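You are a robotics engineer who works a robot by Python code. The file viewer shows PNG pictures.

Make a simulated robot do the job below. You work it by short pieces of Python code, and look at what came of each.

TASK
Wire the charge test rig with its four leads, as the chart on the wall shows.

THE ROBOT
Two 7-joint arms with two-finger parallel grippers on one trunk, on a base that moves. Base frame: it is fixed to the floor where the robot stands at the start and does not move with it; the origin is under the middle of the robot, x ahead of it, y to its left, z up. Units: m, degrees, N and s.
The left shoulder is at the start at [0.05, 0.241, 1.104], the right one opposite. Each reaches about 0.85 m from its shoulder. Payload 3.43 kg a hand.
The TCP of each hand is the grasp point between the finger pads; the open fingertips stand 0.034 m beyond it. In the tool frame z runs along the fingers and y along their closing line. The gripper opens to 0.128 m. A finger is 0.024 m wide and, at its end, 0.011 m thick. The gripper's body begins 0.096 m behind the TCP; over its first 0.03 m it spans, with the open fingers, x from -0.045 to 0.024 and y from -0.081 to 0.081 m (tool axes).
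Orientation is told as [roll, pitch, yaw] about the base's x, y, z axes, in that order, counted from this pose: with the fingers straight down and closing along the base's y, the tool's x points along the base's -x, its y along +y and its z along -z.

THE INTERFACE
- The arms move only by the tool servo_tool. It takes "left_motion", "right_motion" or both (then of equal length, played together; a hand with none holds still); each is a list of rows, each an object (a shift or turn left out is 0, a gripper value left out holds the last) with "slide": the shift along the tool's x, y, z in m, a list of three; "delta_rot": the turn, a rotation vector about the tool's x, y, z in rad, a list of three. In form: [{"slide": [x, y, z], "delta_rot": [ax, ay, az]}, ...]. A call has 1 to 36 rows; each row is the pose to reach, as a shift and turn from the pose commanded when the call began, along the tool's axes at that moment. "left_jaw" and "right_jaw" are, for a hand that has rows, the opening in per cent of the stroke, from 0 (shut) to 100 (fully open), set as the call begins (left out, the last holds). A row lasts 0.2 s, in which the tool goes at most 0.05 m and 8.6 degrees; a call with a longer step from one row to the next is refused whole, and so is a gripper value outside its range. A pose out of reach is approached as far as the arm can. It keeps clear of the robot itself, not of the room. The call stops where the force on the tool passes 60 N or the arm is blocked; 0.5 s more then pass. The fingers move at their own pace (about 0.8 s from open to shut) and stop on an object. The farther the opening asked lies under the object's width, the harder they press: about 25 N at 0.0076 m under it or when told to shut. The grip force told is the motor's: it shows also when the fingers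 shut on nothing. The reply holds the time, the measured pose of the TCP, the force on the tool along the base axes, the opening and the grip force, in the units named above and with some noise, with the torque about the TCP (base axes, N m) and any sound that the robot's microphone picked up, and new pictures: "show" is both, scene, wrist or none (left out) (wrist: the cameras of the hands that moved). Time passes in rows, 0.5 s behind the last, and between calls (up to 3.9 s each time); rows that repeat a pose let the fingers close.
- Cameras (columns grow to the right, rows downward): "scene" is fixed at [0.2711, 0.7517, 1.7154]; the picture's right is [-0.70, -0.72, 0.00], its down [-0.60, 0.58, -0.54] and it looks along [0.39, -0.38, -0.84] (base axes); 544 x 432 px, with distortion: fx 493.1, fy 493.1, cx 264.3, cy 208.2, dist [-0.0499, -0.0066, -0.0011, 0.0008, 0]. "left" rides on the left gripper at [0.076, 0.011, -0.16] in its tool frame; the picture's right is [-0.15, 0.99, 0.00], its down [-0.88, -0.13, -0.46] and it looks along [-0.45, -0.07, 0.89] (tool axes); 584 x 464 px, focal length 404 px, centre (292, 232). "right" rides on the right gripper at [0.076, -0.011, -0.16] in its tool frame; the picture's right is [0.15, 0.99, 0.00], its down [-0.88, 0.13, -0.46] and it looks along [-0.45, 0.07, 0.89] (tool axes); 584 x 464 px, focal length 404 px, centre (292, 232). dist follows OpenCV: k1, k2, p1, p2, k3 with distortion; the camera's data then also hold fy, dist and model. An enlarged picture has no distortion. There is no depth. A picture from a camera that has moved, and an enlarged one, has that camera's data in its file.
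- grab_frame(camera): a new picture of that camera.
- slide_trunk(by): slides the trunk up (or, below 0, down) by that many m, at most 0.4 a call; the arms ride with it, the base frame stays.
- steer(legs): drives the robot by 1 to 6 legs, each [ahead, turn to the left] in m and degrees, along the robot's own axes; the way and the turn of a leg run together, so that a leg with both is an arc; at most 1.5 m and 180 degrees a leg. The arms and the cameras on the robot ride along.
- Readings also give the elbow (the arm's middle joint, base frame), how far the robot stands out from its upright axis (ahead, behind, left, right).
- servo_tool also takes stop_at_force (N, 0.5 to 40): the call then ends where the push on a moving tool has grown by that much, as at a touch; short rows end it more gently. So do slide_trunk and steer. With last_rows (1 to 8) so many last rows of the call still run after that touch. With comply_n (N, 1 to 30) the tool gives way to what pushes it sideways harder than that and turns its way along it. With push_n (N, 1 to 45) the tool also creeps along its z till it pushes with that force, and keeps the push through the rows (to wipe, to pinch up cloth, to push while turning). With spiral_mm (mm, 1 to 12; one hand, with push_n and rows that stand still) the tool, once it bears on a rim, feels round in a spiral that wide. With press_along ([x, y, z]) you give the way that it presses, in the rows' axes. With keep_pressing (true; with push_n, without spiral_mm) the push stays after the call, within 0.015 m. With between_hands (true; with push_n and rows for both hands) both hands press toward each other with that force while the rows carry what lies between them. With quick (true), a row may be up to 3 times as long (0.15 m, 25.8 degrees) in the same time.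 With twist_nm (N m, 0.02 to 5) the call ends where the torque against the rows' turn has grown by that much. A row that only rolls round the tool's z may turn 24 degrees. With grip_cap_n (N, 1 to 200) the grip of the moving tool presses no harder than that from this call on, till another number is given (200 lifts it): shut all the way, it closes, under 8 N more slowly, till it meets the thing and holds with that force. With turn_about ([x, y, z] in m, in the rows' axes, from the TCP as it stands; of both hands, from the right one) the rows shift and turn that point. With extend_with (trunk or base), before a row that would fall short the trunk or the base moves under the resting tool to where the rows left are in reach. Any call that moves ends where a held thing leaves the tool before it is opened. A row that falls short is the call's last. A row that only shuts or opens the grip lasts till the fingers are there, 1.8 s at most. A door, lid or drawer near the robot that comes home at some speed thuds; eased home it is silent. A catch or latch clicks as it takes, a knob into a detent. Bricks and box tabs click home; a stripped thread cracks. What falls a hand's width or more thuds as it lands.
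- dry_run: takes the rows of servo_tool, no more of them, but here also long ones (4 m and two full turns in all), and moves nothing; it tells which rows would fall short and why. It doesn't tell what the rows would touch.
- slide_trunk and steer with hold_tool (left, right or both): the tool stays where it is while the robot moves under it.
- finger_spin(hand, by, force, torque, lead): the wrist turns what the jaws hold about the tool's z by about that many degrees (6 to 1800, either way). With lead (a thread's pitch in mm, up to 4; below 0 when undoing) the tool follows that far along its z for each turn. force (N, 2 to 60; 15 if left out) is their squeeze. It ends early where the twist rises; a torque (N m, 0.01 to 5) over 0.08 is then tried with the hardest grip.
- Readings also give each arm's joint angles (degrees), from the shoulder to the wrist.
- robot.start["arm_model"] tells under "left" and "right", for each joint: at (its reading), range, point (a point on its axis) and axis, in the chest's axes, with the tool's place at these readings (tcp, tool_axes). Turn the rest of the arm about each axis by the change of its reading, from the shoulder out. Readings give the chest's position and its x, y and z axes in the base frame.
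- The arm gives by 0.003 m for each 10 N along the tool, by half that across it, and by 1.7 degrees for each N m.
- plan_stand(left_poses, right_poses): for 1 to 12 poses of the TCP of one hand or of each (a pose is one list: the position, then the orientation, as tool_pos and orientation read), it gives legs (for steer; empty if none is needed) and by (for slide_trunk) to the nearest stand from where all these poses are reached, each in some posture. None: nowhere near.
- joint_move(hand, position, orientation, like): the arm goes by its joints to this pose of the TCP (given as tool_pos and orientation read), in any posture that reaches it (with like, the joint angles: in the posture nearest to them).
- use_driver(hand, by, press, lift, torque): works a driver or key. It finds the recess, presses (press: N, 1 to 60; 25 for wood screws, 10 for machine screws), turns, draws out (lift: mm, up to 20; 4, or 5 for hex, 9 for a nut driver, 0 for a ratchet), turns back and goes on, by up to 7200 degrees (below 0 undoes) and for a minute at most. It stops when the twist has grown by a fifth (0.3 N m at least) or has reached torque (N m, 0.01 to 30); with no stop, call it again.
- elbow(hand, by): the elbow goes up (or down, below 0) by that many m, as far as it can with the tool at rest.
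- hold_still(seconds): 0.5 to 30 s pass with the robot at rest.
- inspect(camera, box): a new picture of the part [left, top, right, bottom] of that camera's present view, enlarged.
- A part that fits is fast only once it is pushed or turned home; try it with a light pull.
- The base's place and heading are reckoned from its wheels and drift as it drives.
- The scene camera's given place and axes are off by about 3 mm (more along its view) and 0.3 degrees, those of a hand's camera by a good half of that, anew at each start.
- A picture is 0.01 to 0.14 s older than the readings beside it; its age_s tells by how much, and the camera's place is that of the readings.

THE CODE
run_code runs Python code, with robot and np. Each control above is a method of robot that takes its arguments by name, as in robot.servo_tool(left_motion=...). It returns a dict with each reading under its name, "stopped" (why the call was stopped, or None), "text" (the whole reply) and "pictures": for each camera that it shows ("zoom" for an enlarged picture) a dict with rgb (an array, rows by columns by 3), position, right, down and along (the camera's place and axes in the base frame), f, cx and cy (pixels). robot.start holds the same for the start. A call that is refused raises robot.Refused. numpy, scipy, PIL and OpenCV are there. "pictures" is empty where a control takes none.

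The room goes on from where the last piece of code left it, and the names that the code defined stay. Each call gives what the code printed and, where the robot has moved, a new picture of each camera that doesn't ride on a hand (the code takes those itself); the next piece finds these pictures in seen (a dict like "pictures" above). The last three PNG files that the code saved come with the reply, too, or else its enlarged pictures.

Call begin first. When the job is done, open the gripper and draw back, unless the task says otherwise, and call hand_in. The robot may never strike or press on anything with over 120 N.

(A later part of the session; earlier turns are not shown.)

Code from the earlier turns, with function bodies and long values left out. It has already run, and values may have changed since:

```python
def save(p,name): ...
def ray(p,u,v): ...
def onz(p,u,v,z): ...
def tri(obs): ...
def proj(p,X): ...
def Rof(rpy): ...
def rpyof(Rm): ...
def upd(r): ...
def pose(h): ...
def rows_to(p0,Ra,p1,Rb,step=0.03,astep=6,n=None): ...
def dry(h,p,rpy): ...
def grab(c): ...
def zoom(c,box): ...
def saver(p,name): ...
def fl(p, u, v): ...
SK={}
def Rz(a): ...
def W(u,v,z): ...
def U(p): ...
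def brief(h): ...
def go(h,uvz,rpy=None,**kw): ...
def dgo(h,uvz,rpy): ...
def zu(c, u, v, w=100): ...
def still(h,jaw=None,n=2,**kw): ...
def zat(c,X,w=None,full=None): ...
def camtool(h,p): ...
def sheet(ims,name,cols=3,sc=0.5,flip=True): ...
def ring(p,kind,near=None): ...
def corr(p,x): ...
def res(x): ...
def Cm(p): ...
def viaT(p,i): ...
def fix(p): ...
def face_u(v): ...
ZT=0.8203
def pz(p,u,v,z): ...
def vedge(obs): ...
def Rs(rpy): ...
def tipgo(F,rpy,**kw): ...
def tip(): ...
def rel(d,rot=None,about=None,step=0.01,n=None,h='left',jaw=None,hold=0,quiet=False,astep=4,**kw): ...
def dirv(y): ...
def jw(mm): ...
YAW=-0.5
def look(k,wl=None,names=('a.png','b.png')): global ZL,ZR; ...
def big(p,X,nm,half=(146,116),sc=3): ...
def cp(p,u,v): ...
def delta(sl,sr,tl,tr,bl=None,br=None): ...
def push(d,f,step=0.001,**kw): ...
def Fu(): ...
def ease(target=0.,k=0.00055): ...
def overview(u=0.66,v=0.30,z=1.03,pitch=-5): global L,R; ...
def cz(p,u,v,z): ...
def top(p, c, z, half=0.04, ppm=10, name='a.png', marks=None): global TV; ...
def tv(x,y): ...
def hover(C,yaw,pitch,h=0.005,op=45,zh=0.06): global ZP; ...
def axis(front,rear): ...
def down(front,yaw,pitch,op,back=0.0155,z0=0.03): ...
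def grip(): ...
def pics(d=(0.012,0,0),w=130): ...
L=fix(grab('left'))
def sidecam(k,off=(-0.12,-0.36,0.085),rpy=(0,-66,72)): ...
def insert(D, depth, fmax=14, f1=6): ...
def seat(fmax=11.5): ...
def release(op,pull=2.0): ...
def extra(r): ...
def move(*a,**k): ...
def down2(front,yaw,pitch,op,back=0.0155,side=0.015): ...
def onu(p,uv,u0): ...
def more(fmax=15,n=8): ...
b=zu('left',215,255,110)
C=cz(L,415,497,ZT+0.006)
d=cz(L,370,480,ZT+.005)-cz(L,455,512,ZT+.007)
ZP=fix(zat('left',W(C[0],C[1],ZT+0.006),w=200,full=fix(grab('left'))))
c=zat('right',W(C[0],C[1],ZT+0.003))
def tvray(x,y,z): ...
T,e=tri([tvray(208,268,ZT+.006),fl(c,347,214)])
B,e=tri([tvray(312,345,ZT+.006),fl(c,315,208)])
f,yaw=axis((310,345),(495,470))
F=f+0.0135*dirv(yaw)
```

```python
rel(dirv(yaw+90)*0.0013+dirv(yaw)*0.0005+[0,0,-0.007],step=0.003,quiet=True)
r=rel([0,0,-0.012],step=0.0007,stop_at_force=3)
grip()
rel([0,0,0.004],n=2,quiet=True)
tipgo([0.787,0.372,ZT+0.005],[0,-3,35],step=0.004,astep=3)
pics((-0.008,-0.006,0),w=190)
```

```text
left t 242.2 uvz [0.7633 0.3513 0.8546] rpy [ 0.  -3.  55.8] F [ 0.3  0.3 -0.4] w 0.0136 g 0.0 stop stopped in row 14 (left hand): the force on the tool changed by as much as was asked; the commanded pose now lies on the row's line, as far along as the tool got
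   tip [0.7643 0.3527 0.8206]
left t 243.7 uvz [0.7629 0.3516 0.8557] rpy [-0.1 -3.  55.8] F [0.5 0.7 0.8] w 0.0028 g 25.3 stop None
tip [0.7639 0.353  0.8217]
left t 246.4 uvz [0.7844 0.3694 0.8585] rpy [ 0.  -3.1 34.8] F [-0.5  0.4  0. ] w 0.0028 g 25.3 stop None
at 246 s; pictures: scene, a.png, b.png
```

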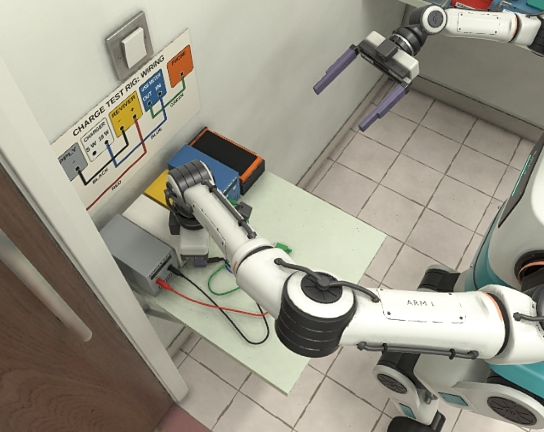

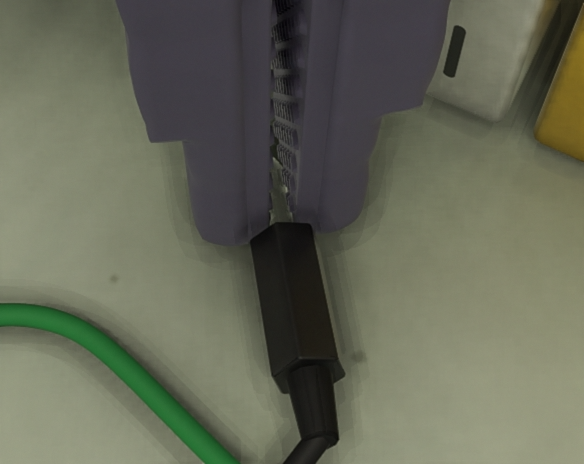

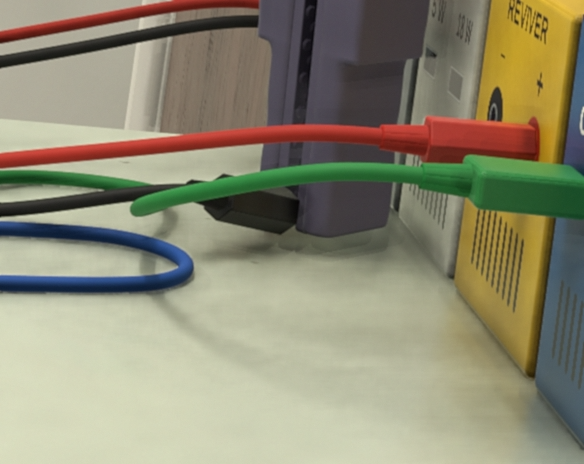

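```python
rel([-0.002,0,-0.003],n=3,quiet=True)
still('left',jaw=jw(9),n=3);brief('left')
rel([0,0,0.02],step=0.005,quiet=True)
C=np.array([0.765,0.357,0])
tipgo([0.772,0.362,ZT+0.06],[0,-8,35],jaw=jw(35));upd(robot.hold_still(seconds=0.5))
ZP=fix(zat('left',W(C[0],C[1],ZT+0.005),w=170,full=fix(grab('left'))));top(ZP,C,ZT+0.005)
c=zat('right',W(C[0],C[1],ZT+0.003));saver(c,'c.png')
```

```text
left t 248.5 uvz [0.7838 0.3702 0.8569] rpy [ 0.2 -3.1 34.9] F [-0.2  0.  -0.5] w 0.0097 g 0.1 stop None
left t 250.7 uvz [0.7677 0.3617 0.9155] rpy [-0.1 -8.1 35. ] F [-0.6  0.1 -0.5] w 0.0345 g 0.1 stop None
at 251 s; pictures: scene, a.png, c.png
```

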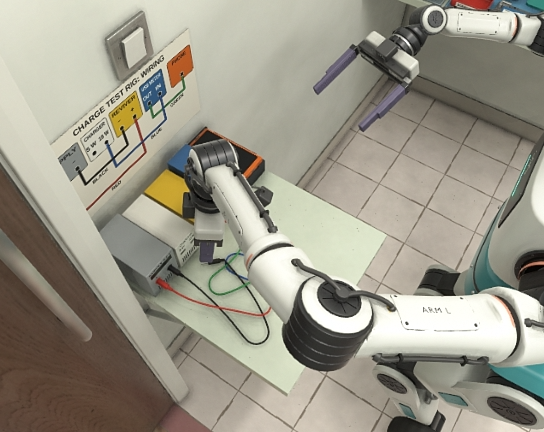

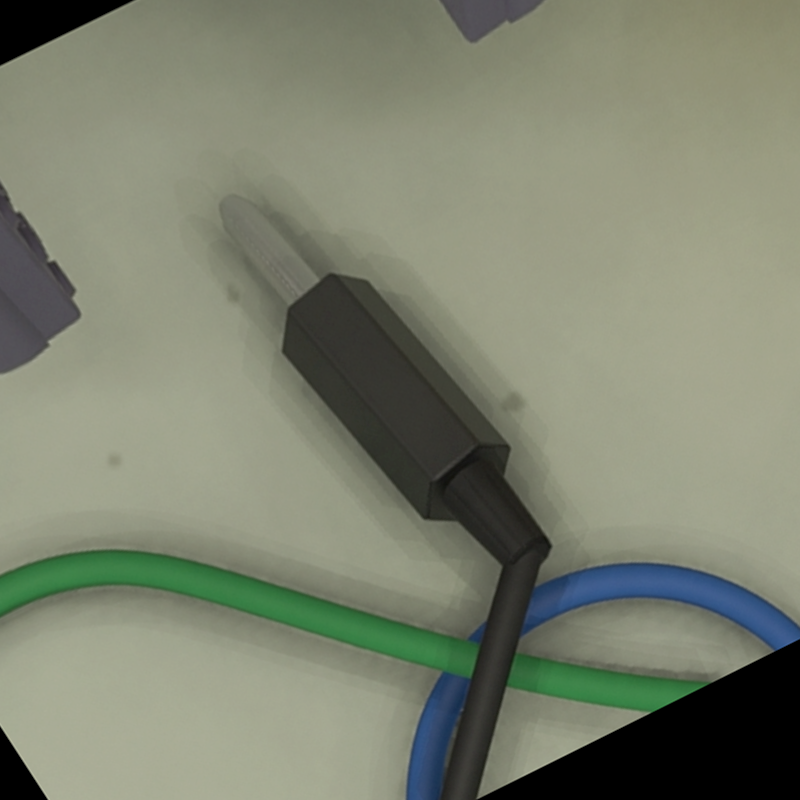

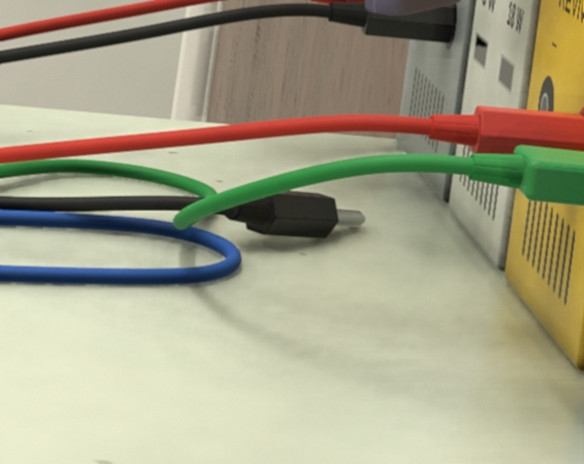

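```python
f,yaw=axis((325,314),(468,482))
pit=-6;zc=ZT+0.012*np.sin(np.radians(6))
F=f-0.015*dirv(yaw);G=F+0.008*dirv(yaw)
tipgo([G[0],G[1],zc+0.03],[0,pit,yaw],jaw=jw(18),step=0.01,quiet=True)
tipgo([G[0],G[1],zc+0.013],[0,pit,yaw],step=0.005,quiet=True);print(tip(),G)
pics((0,0,-0.008),w=150)
```

```text
front [0.7736 0.3645 0.    ] len 0.02206195820864505 yaw 40.404112308135126
[0.7675 0.3589 0.8347] [0.7683 0.36   0.    ]
at 254 s; pictures: scene, a.png, b.png
```

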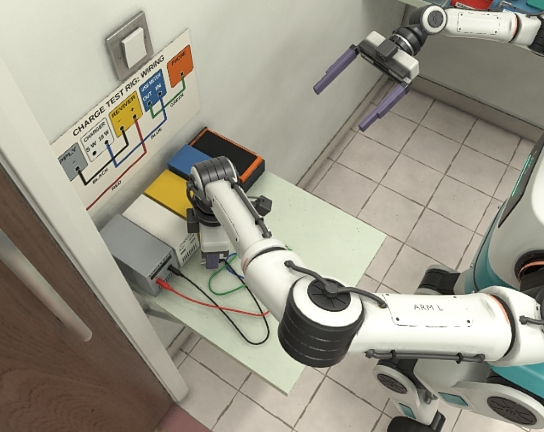

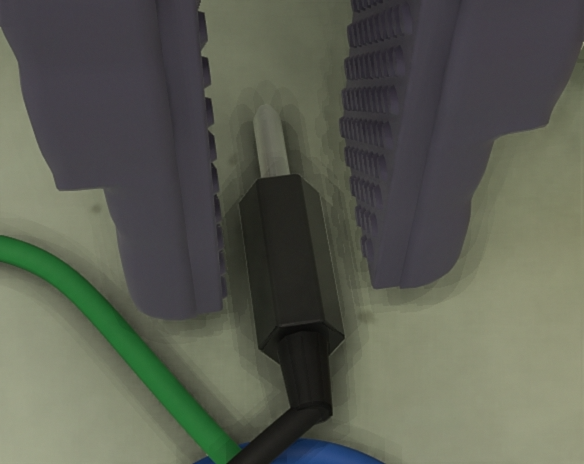

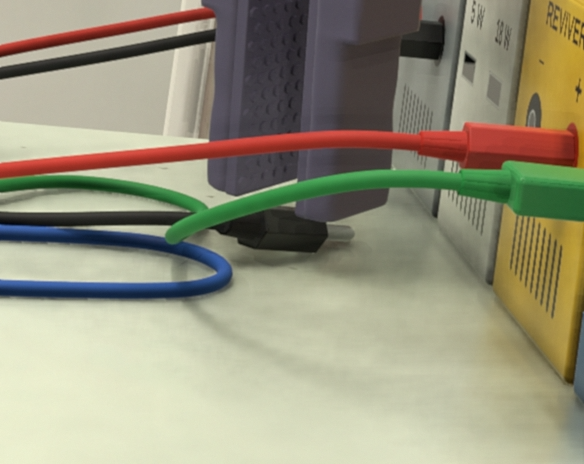

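```python
rel([0,0,-0.007],step=0.003,quiet=True)
r=rel([0,0,-0.012],step=0.0007,stop_at_force=3)
rel([0,0,0.001],n=1,quiet=True)
rel(-0.0075*dirv(yaw),step=0.002)
still('left',jaw=0,n=3);brief('left')
rel([0,0,0.038],step=0.005)
tipgo([0.765,0.335,0.861],[0,pit,10],step=0.006,astep=4)
pics()
```

```text
left t 257.6 uvz [0.7648 0.3578 0.8554] rpy [ 0.  -6.1 40.9] F [-0.6  1.2  0.9] w 0.0174 g 0.0 stop stopped in row 13 (left hand): the force on the tool changed by as much as was asked; the commanded pose now lies on the row's line, as far along as the tool got
   tip [0.7675 0.3602 0.8216]
left t 258.9 uvz [0.7588 0.3521 0.8557] rpy [ 0.  -6.1 40.9] F [-0.2 -0.1  0.2] w 0.0174 g 0.0 stop None
   tip [0.7615 0.3545 0.8219]
left t 260.1 uvz [0.7588 0.3521 0.8557] rpy [ 0.  -6.1 40.9] F [ 0.3  0.1 -0.1] w 0.0104 g 25.1 stop None
left t 262.0 uvz [0.7587 0.3511 0.893 ] rpy [ 0.  -6.1 40.9] F [ 1.2 -0.2 -0.1] w 0.0104 g 24.7 stop None
   tip [0.7614 0.3535 0.8592]
left t 263.9 uvz [0.7618 0.3348 0.8966] rpy [ 0.3 -5.9 10. ] F [ 0.3 -0.1  0.2] w 0.0104 g 24.9 stop None
at 264 s; pictures: scene, a.png, b.png
```

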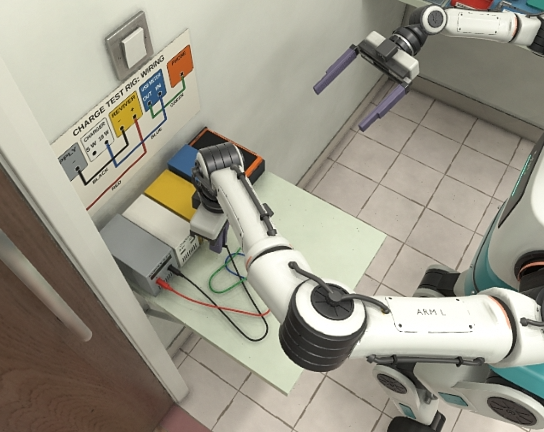

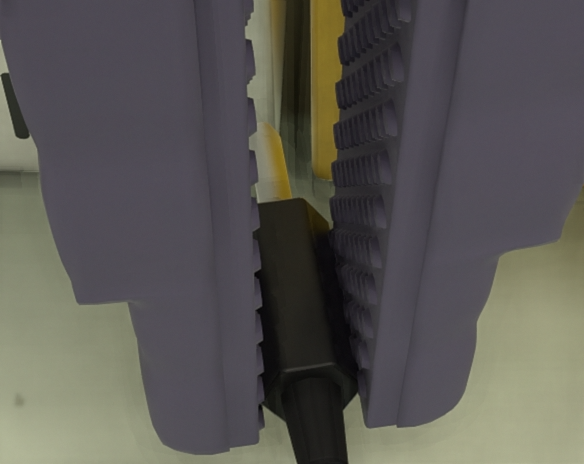

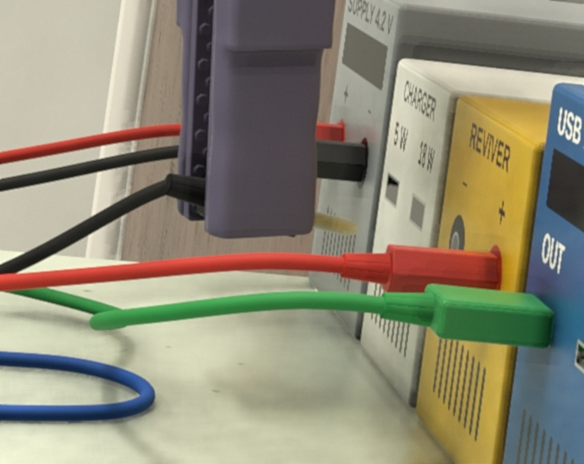

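```python
sidecam('R-',off=(-0.10,-0.36,0.10),rpy=(0,-64,75))
tipgo([0.773,0.316,0.861],[0,-14,YAW],step=0.004,astep=3);print(tip())
look('R-')
c=zat('right',W(*tip()));saver(c,'c.png')
```

```text
tcp [0.748  0.1299 0.962 ]
right t 266.4 uvz [0.7492 0.1312 0.9638] rpy [  0.4 -64.1  74.7] F [-0.3 -0.3  0.4] w 0.128 g 0.1 stop None
left t 267.9 uvz [0.7663 0.3157 0.8935] rpy [ -0.4 -13.9  -0.2] F [ 0.1 -0.7  0.8] w 0.0104 g 24.7 stop None
[0.7744 0.3154 0.8605]
at 268 s; pictures: scene, a.png, b.png, c.png
```

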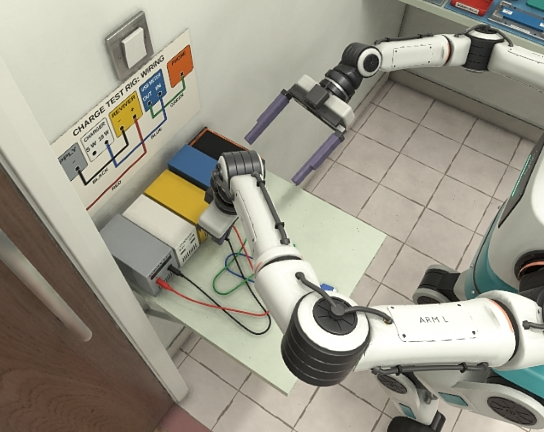

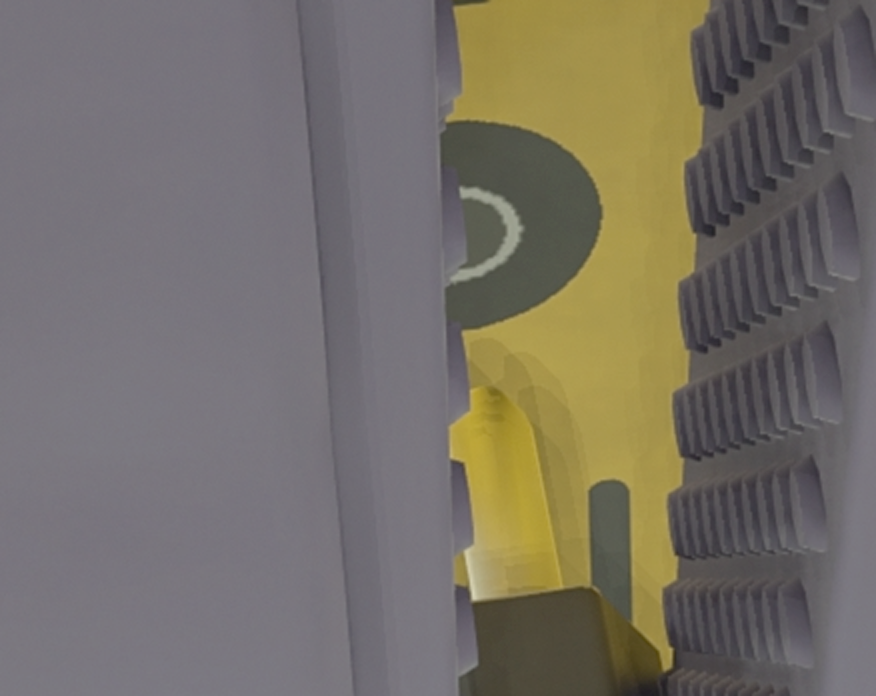

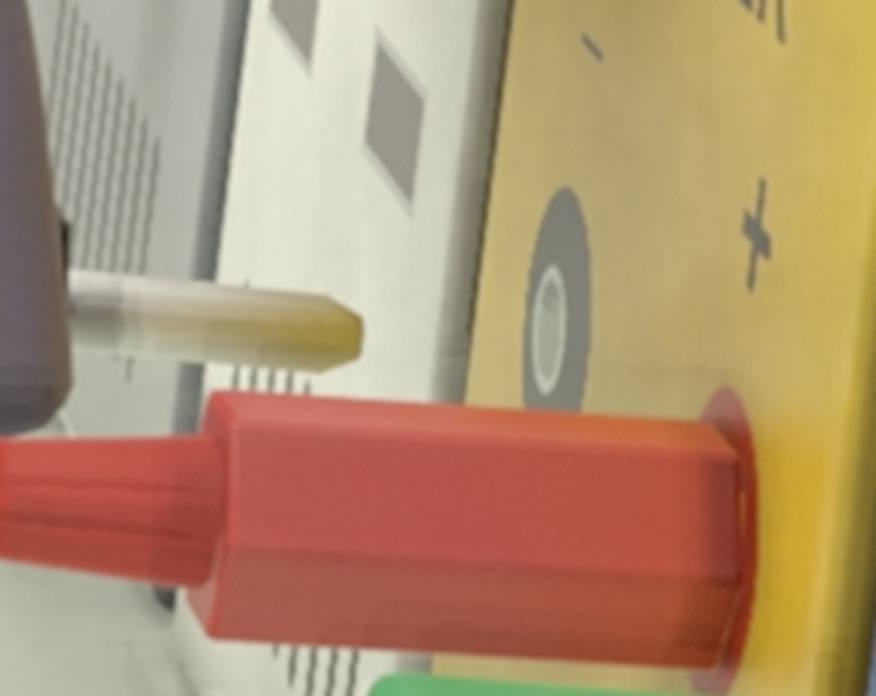

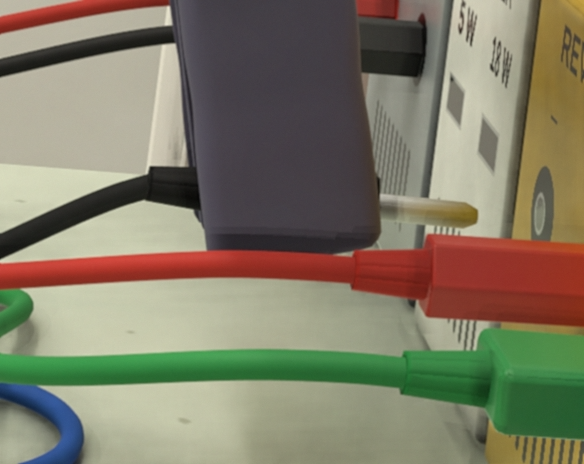

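```python
D=delta((455,235),(549,329),(484,397),(362,338),(520,640),(60,307))
T,_=tri([cp(ZL,484,397),cp(ZR,362,338)])
def onv(ob,v0):
    o,d=ray(*ob);o=U(o);d=U(d);return o+d*(v0-o[1])/d[1]
v0=U(T)[1]
a1,a2=onv(fl(c,150,185),v0),onv(fl(c,477,215),v0);d=a2-a1;up=np.degrees(np.arctan2(d[2],d[0]));print(a1,a2,up)
print('finger corner',onv(fl(c,381,237),v0-0.012),'tip',a2)
t,Rm=pose('left');ab=Rm.T@(T-t);print(ab)
rel(D-[0.004,0,0],rot=[0,up,0],about=ab,n=4,hold=1)
look('R-')
```

```text
socket [0.8114 0.3147 0.866 ] [0.0, 0.0] tip [0.8018 0.3147 0.8649] [0.1, 0.1] S-T mm [9.5092 0.0219 1.0854]
base [0.7866 0.3152 0.8654] [0.3, 0.3] len 0.015248918332518966 yaw -1.728999009328686 up -1.7533404570475655
[0.7522 0.3147 0.8659] [0.8018 0.3147 0.8651] -0.912273740392966
finger corner [0.7851 0.3027 0.8642] tip [0.8018 0.3147 0.8651]
[-0.0279 -0.0009  0.036 ]
left t 269.7 uvz [0.7708 0.3162 0.8933] rpy [ -0.2 -14.8  -0.1] F [0.4 0.4 0. ] w 0.0104 g 25.3 stop None
   tip [0.7795 0.316  0.8604]
at 270 s; pictures: scene, a.png, b.png
```

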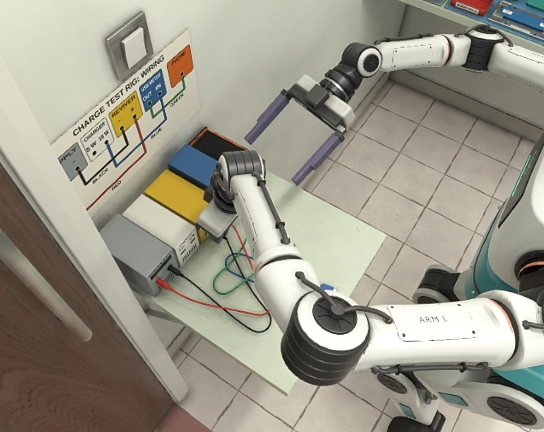

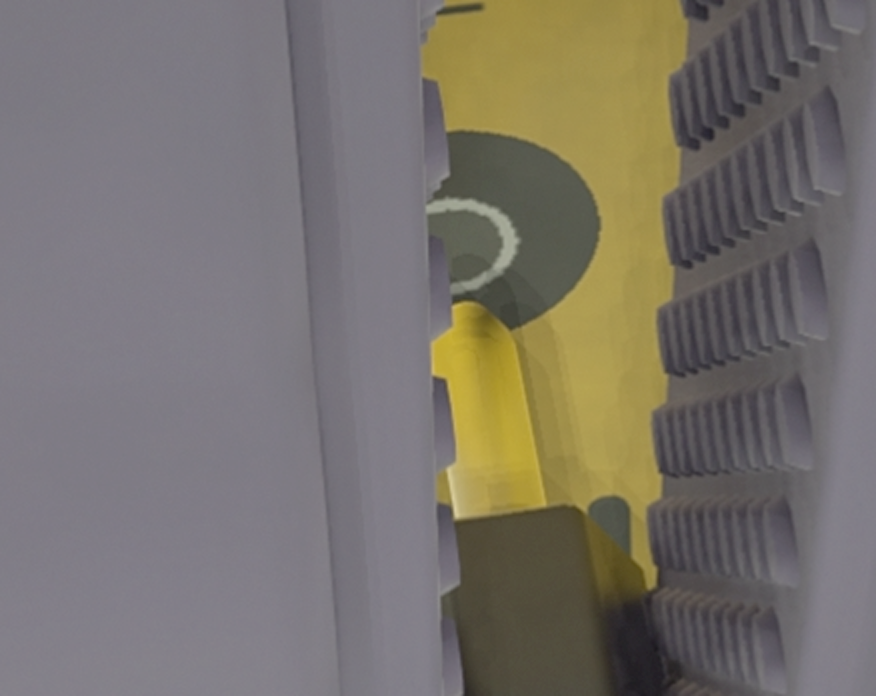

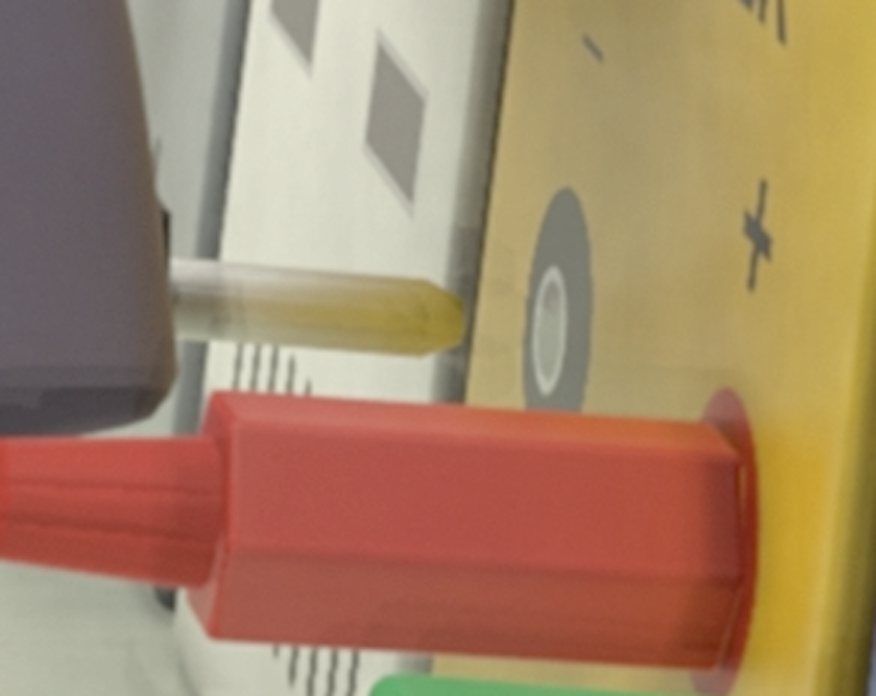

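```python
D=delta((452,245),(549,329),(467,313),(464,320))
ok=insert(D,0.015);print(ok)
if ok: seat()
look('R-')
```

```text
socket [0.8112 0.3149 0.8659] [0.2, 0.2] tip [0.8068 0.3148 0.866 ] [0.2, 0.2] S-T mm [ 4.4802  0.0928 -0.1518]
left t 273.2 uvz [0.7782 0.317  0.8943] rpy [ -0.2 -14.8   0. ] F [-0.3  1.   0. ] w 0.0104 g 24.9 stop None
   tip [0.7869 0.3169 0.8614]
  in mm 3.9 F [-2.4  0.5  0.3] None
  in mm 9.2 F [-2.7  2.8  1.1] None
  in mm 9.7 F [-5.5  2.5  0. ] None
  in mm 11.5 F [-8.4  2.1  1.6] None
heard: snap
  in mm 14.9 F [-7.1  1.   1.1] None
True
  seat F [-8.8  1.6  1.4] [0.7988 0.3168 0.8617]
  seat F [-10.7   2.1   1.3] [0.8001 0.3156 0.8594]
  seat F [-13.1   1.    1.3] [0.8001 0.3157 0.8594]
at 282 s; pictures: scene, a.png, b.png
```

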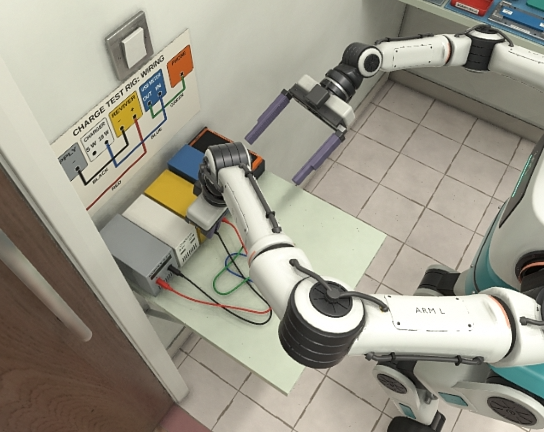

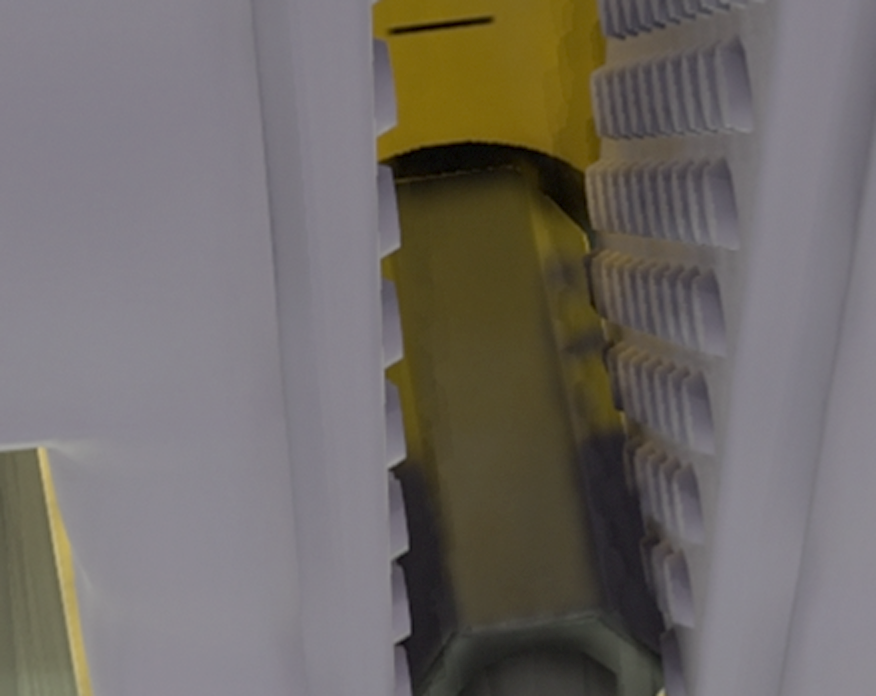

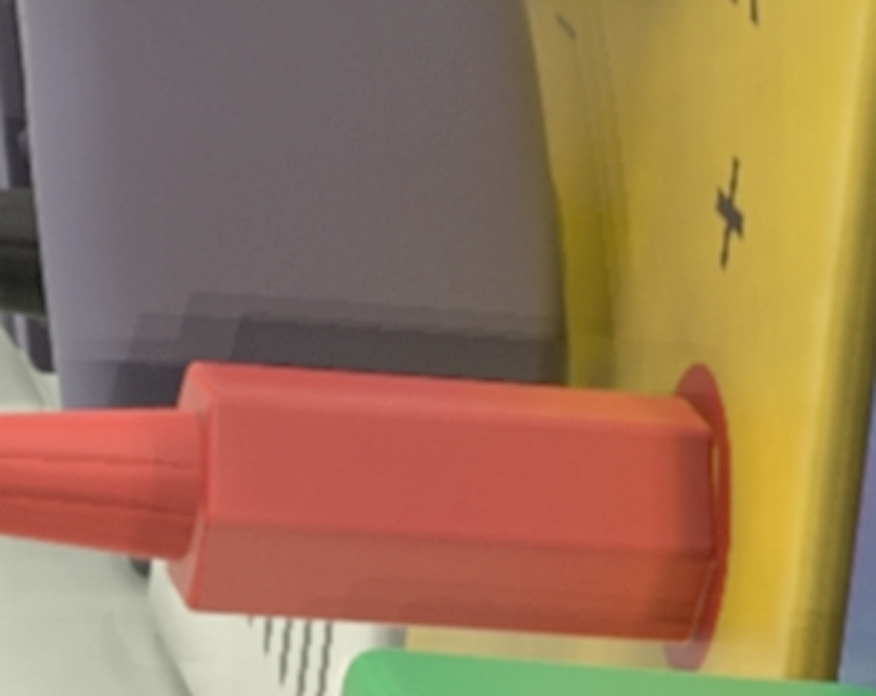

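```python
release(17)
b=zat('right',SK['R-']-W(0.012,0.015,0.0));saver(b,'c.png')
go('right',[0.70,-0.06,0.97],[0,-66,72],step=0.02)
overview(0.645,0.28,1.0,0)
```

```text
F [-12.9   0.4   2. ] tip [0.8001 0.3157 0.8594]
  F [-3.4  0.9  0.1] tip [0.8002 0.3157 0.8592]
  F [ 4.6  0.8 -1.8] tip [0.7998 0.3176 0.8611]
left t 287.7 uvz [0.7911 0.3162 0.8934] rpy [ -0.1 -14.8  -0.6] F [-0.6 -0.1 -0.3] w 0.0173 g 0.0 stop None
right t 293.1 uvz [ 0.698  -0.061   0.9697] rpy [ -1.1 -65.8  72.7] F [ 0.1  0.3 -0.2] w 0.128 g 0.0 stop None
left t 294.5 uvz [0.6462 0.2784 0.9996] rpy [-0.1 -0.1  0.1] F [-0.5  0.2  0.7] w 0.1278 g 0.1 stop None
at 295 s; pictures: scene, c.png, a.png, b.png
```

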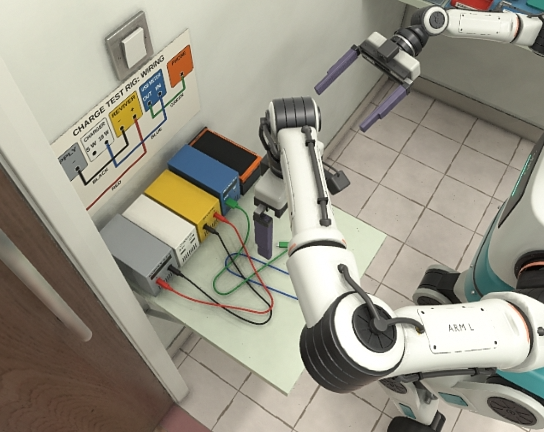

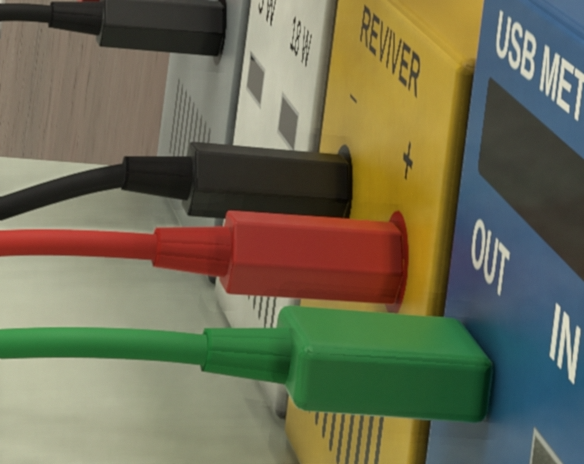

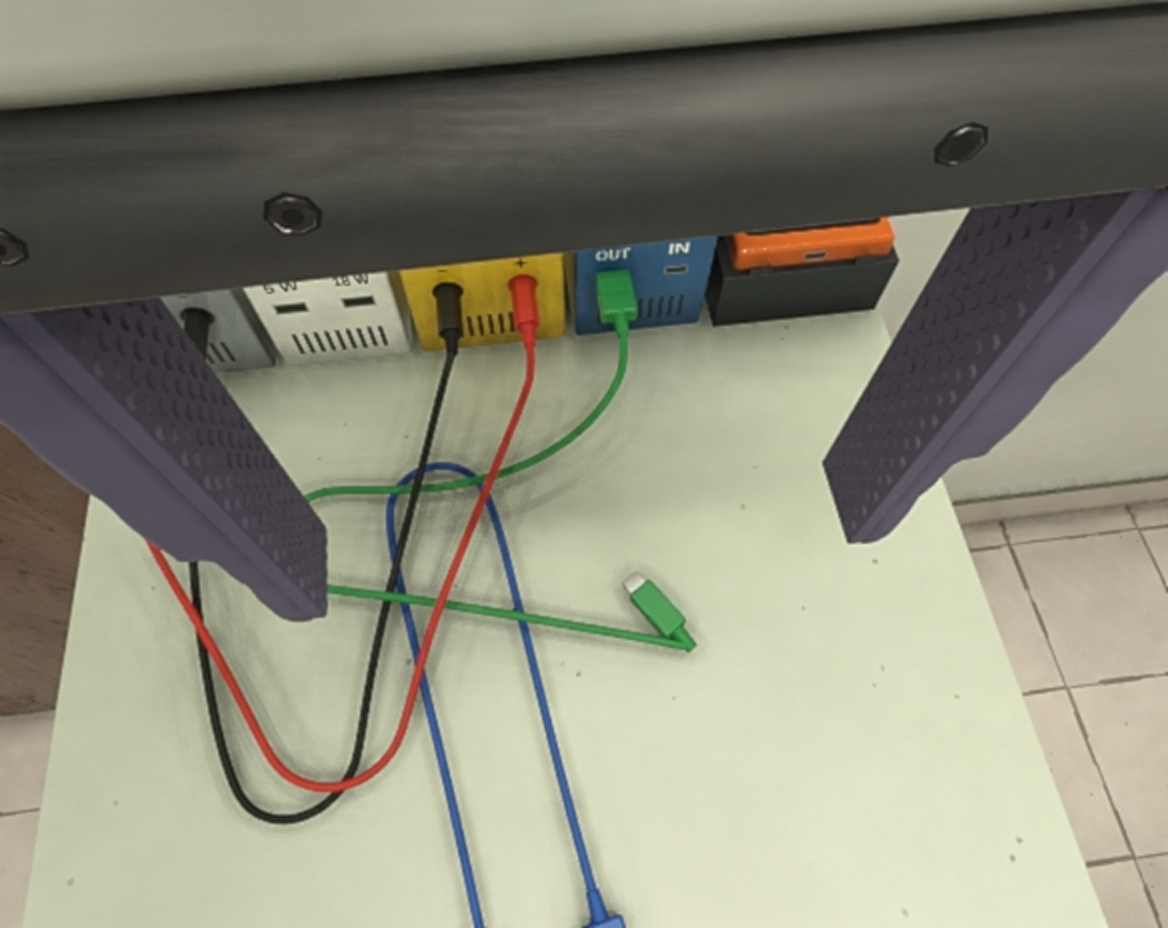

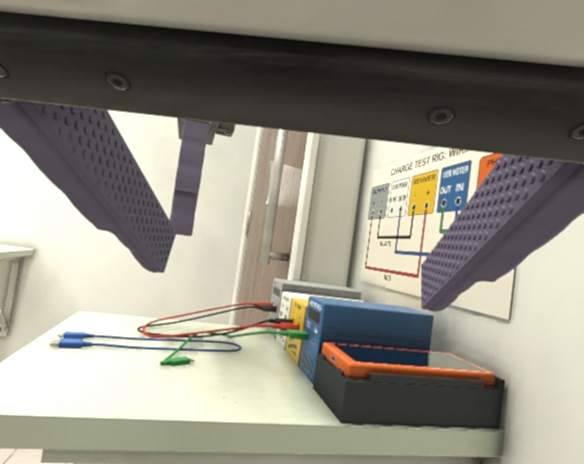

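```python
C=cz(L,657,607,ZT+0.006);d=cz(L,632,582,ZT+.005)-cz(L,690,645,ZT+.005);yaw=np.degrees(np.arctan2(d[1],d[0]));print(C,yaw)
hover(C,yaw,-3,h=0.0065)
c=zat('right',W(C[0],C[1],ZT+0.003));saver(c,'c.png')
```

```text
[0.665  0.2437 0.8263] 32.17979586848823
left t 296.6 uvz [0.6726 0.2474 0.9138] rpy [ 0.1 -3.1 32.1] F [-0.3 -0.4 -1.2] w 0.0452 g 0.0 stop None
at 297 s; pictures: scene, a.png, c.png
```

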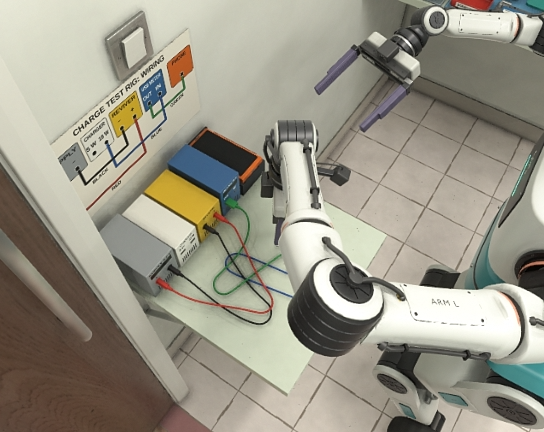

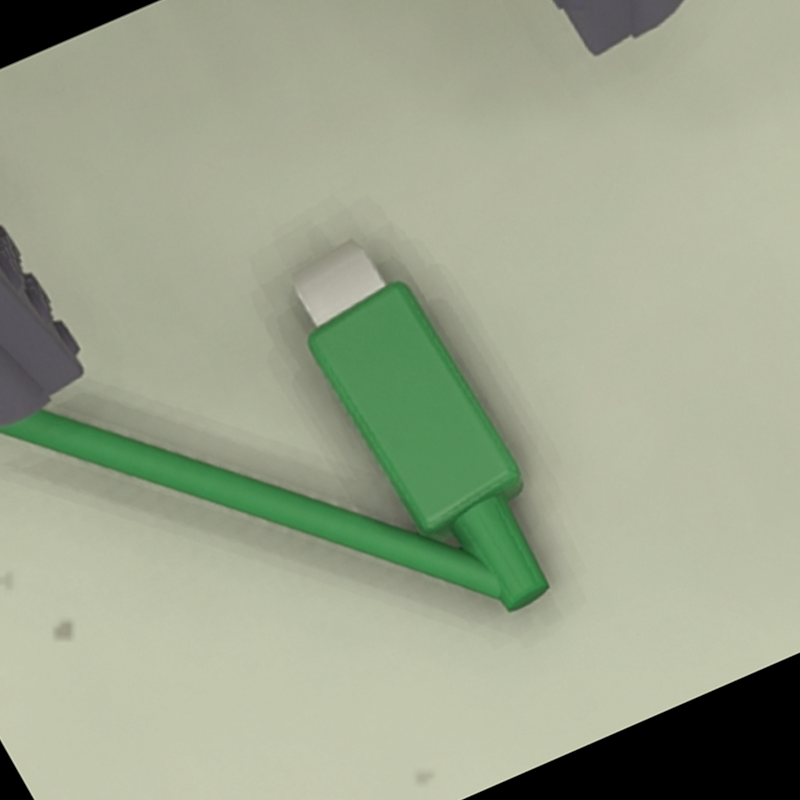

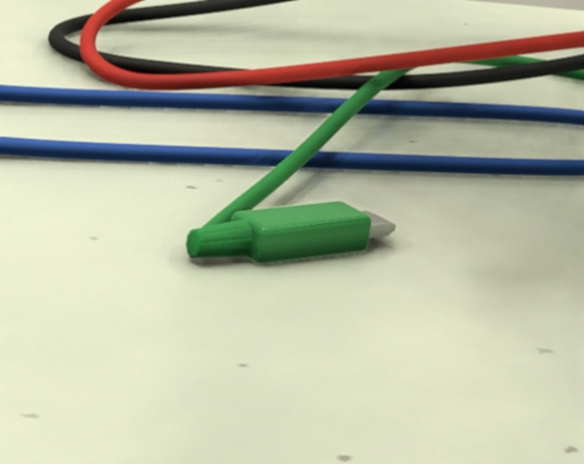

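```python
f,yaw=axis((354,306),(471,500))
down(f,yaw,-3,18,back=-0.0065)
grip()
rel([0,0,0.004],n=2,quiet=True)
tipgo([0.685,0.205,ZT+0.005],[0,-3,-15],step=0.005,astep=4)
tipgo([0.680,0.166,ZT+0.005],[0,-3,-60],step=0.005,astep=4)
pics((-0.005,0.01,0),w=190)
```

```text
front [0.6744 0.2483 0.    ] len 0.022655021518418354 yaw 31.093875414010544
left t 302.4 uvz [0.6787 0.2521 0.854 ] rpy [ 0. -3. 31.] F [0.  0.1 0.7] w 0.0176 g 0.0 stop stopped in row 14 (left hand): the force on the tool changed by as much as was asked; the commanded pose now lies on the row's line, as far along as the tool got
   tip [0.6803 0.253  0.82  ]
z above expected mm -0.8814356565709502
left t 303.9 uvz [0.6787 0.2521 0.854 ] rpy [ 0. -3. 31.] F [ 0.6 -0.4 -0.3] w 0.0109 g 25.2 stop None
tip [0.6803 0.253  0.82  ]
left t 307.4 uvz [0.6816 0.2066 0.8597] rpy [  0.   -3.1 -15.2] F [-0.6 -0.8  0.7] w 0.0109 g 24.7 stop None
left t 310.2 uvz [0.68   0.1677 0.8588] rpy [ -0.1  -3.2 -60.1] F [-0.3  0.5  0.2] w 0.0109 g 24.7 stop None
at 310 s; pictures: scene, a.png, b.png
```

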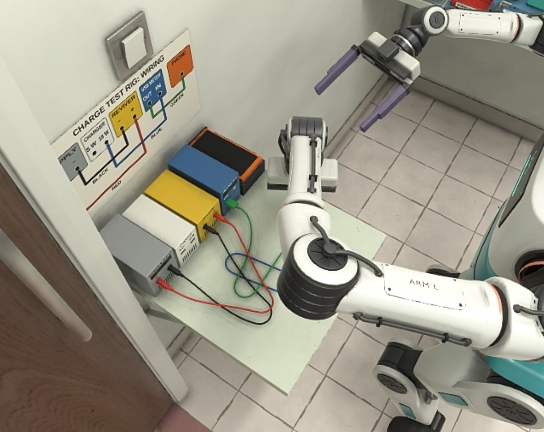

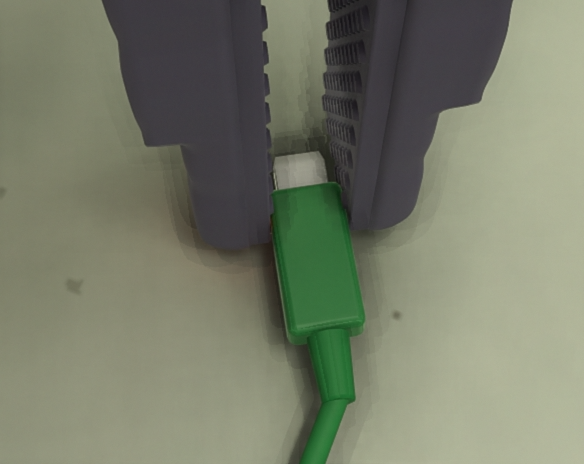

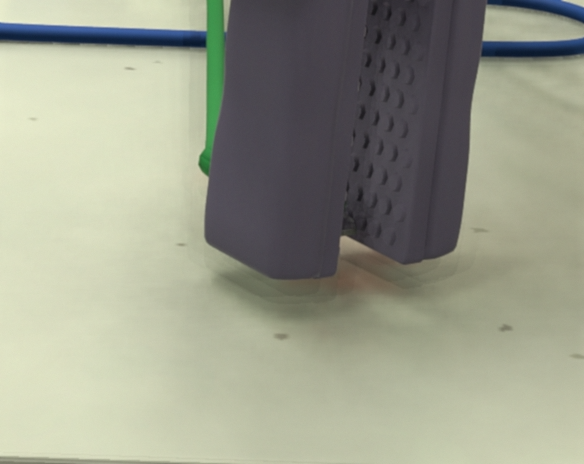

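```python
r=rel([0,0,-0.008],step=0.0007,stop_at_force=2.5)
rel([0,0,0.0006],n=1,quiet=True)
still('left',jaw=jw(22),n=3)
rel([0,0,0.015],step=0.005,quiet=True)
C=np.array([0.680,0.166,0])-0.018*dirv(-60)
hover(C,-60,-3,h=0.0065,zh=0.045,op=40)
c=zat('right',W(C[0],C[1],ZT+0.003));saver(c,'c.png')
```

```text
left t 312.7 uvz [0.6791 0.1666 0.8542] rpy [ -0.1  -3.3 -59.9] F [-0.4 -0.2  0.3] w 0.0109 g 24.4 stop stopped in row 10 (left hand): the force on the tool changed by as much as was asked; the commanded pose now lies on the row's line, as far along as the tool got
   tip [0.68   0.1648 0.8203]
left t 316.1 uvz [0.6745 0.1724 0.8986] rpy [  0.   -2.7 -59.8] F [ 1.  -0.3  0.3] w 0.0399 g 0.0 stop None
at 317 s; pictures: scene, a.png, c.png
```

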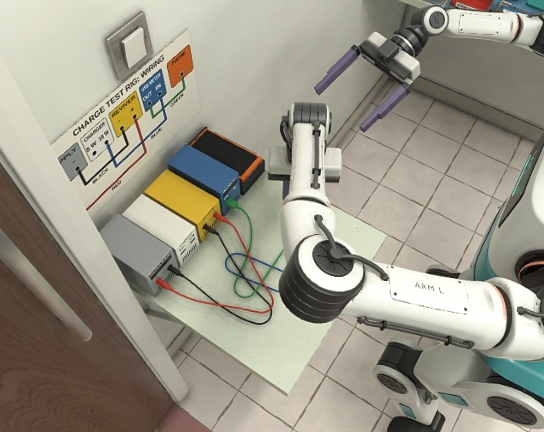

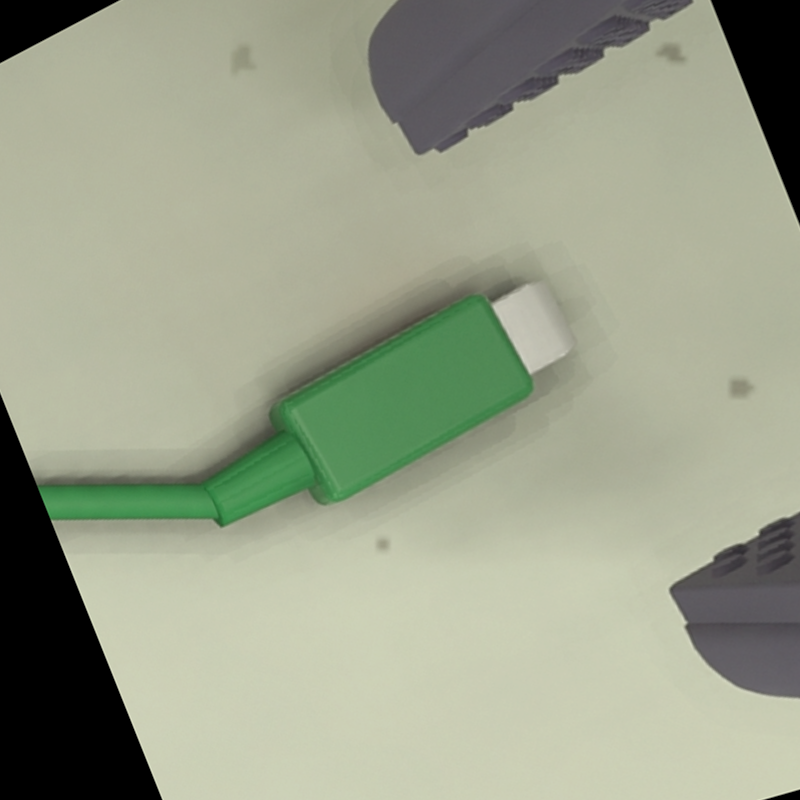

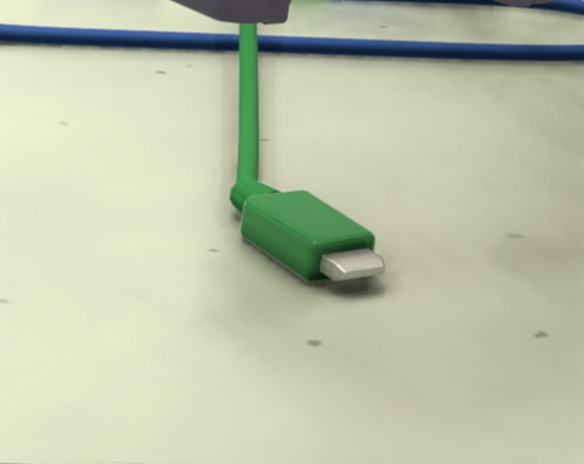

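```python
f,yaw=axis((510,340),(308,453))
down(f,yaw,-3,21,back=0.0165)
grip()
rel([0,0,0.035],step=0.005,quiet=True)
tipgo([0.73,0.155,0.862],[0,-3,-25],step=0.008,astep=4)
tipgo([0.770,0.1453,0.8615],[0,-3,YAW],step=0.008,astep=4)
sidecam('PH',off=(-0.11,-0.34,0.06),rpy=(0,-68,72))
tipgo([0.779,0.1453,0.8615],[0,-3,YAW],step=0.004);print(tip())
look('PH')
c=zat('right',W(*tip())+W(0.012,0,0));saver(c,'c.png')
```

```text
front [0.677  0.1706 0.    ] len 0.023145841959194297 yaw -60.77709153540953
left t 322.6 uvz [0.6705 0.1851 0.8543] rpy [ -0.1  -2.8 -60.9] F [-1.   0.9  1. ] w 0.0208 g 0.0 stop stopped in row 16 (left hand): the force on the tool changed by as much as was asked; the commanded pose now lies on the row's line, as far along as the tool got
   tip [0.6713 0.1837 0.8203]
z above expected mm -0.587388421400159
left t 324.3 uvz [0.6705 0.1851 0.8543] rpy [ -0.1  -2.8 -60.9] F [-0.4 -0.3 -0.5] w 0.011 g 25.5 stop None
tip [0.6713 0.1837 0.8203]
left t 328.3 uvz [0.7282 0.1565 0.8965] rpy [  0.2  -3.1 -25.1] F [-0.  -0.2 -0.4] w 0.0109 g 24.6 stop None
left t 330.1 uvz [0.7689 0.1446 0.8942] rpy [ 0.1 -3.3 -0.2] F [0.2 0.8 0.3] w 0.0109 g 24.9 stop None
tcp [ 0.7449 -0.0231  0.9343]
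right t 331.3 uvz [ 0.7438 -0.024   0.9345] rpy [ -0.2 -67.7  72.2] F [-0.6  0.3  0.6] w 0.128 g 0.0 stop None
left t 332.4 uvz [0.7778 0.1462 0.8957] rpy [-0.3 -2.7 -0.6] F [-0.4 -0.3 -0.1] w 0.0109 g 25.2 stop None
[0.7794 0.146  0.8617]
at 333 s; pictures: scene, a.png, b.png, c.png
```

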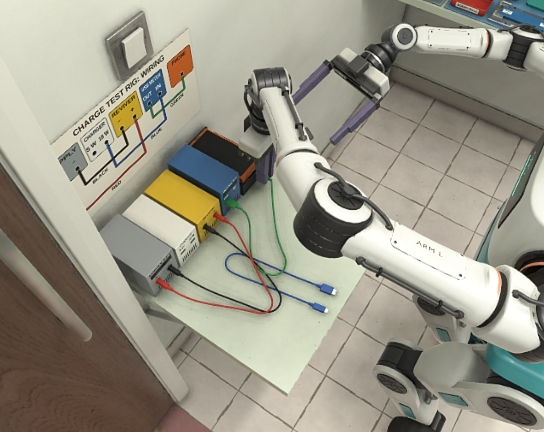

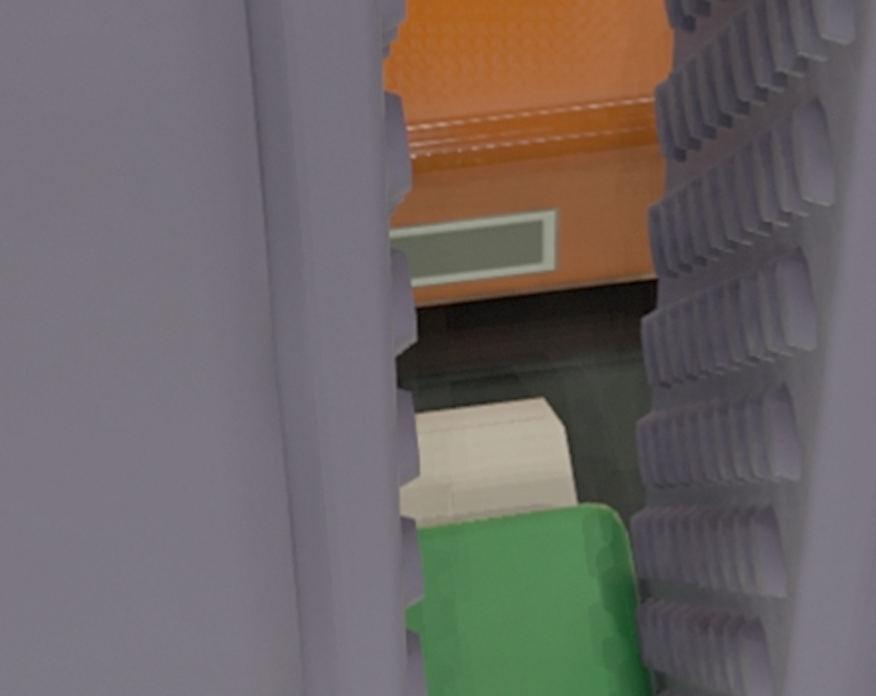

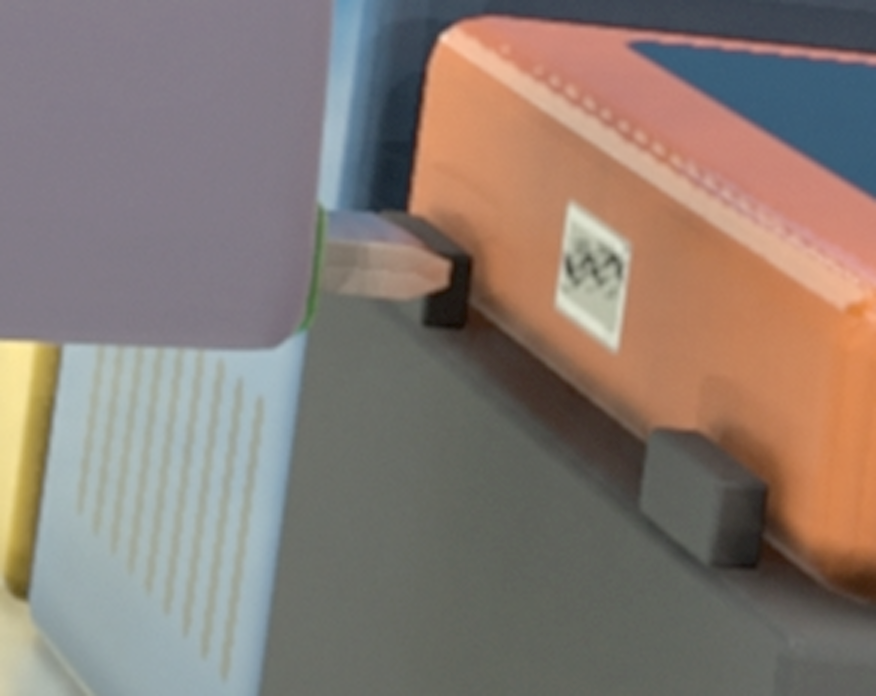

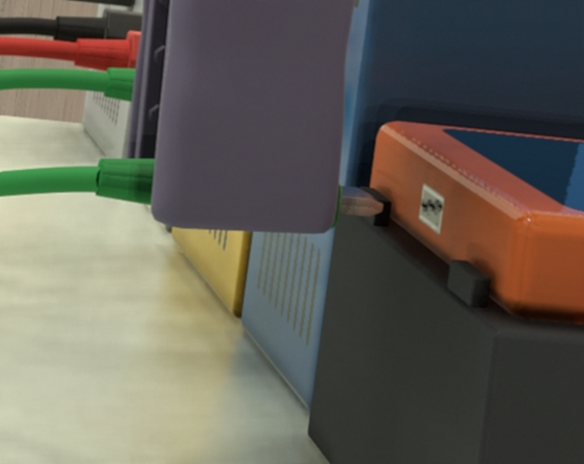

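```python
D=delta((543,240),(620,292),(566,445),(418,276))
delta((543,221),(625,248),(566,427),(423,250),(578,505),(322,243))
T,_=tri([cp(ZL,566,445),cp(ZR,418,276)]);v0=U(T)[1]+0.004
a1,a2=onv(fl(c,98,177),v0),onv(fl(c,378,205),v0);d=a2-a1;print(a1,a2,np.degrees(np.arctan2(d[2],d[0])))
rel(D+[-0.0045,0.0002,0],n=3,hold=1)
look('PH')
```

```text
socket [0.8097 0.1401 0.8666] [1.7, 1.7] tip [0.7996 0.1407 0.8663] [1.9, 1.9] S-T mm [10.1498 -0.6254  0.2822]
socket [0.8096 0.1401 0.8686] [1.9, 1.9] tip [0.7997 0.1407 0.8676] [1.9, 1.9] S-T mm [ 9.8886 -0.5972  1.0462]
base [0.7952 0.1409 0.8677] [1.4, 1.4] len 0.004514295001382957 yaw -3.0589121239033843 up -1.1759021713988373
[0.7624 0.1447 0.8673] [0.8033 0.1447 0.8671] -0.2664013646418288
left t 333.8 uvz [0.7814 0.1454 0.896 ] rpy [-0.3 -2.7 -0.5] F [-0.6 -0.9 -0.3] w 0.0109 g 25.0 stop None
   tip [0.783  0.1452 0.862 ]
at 334 s; pictures: scene, a.png, b.png
```

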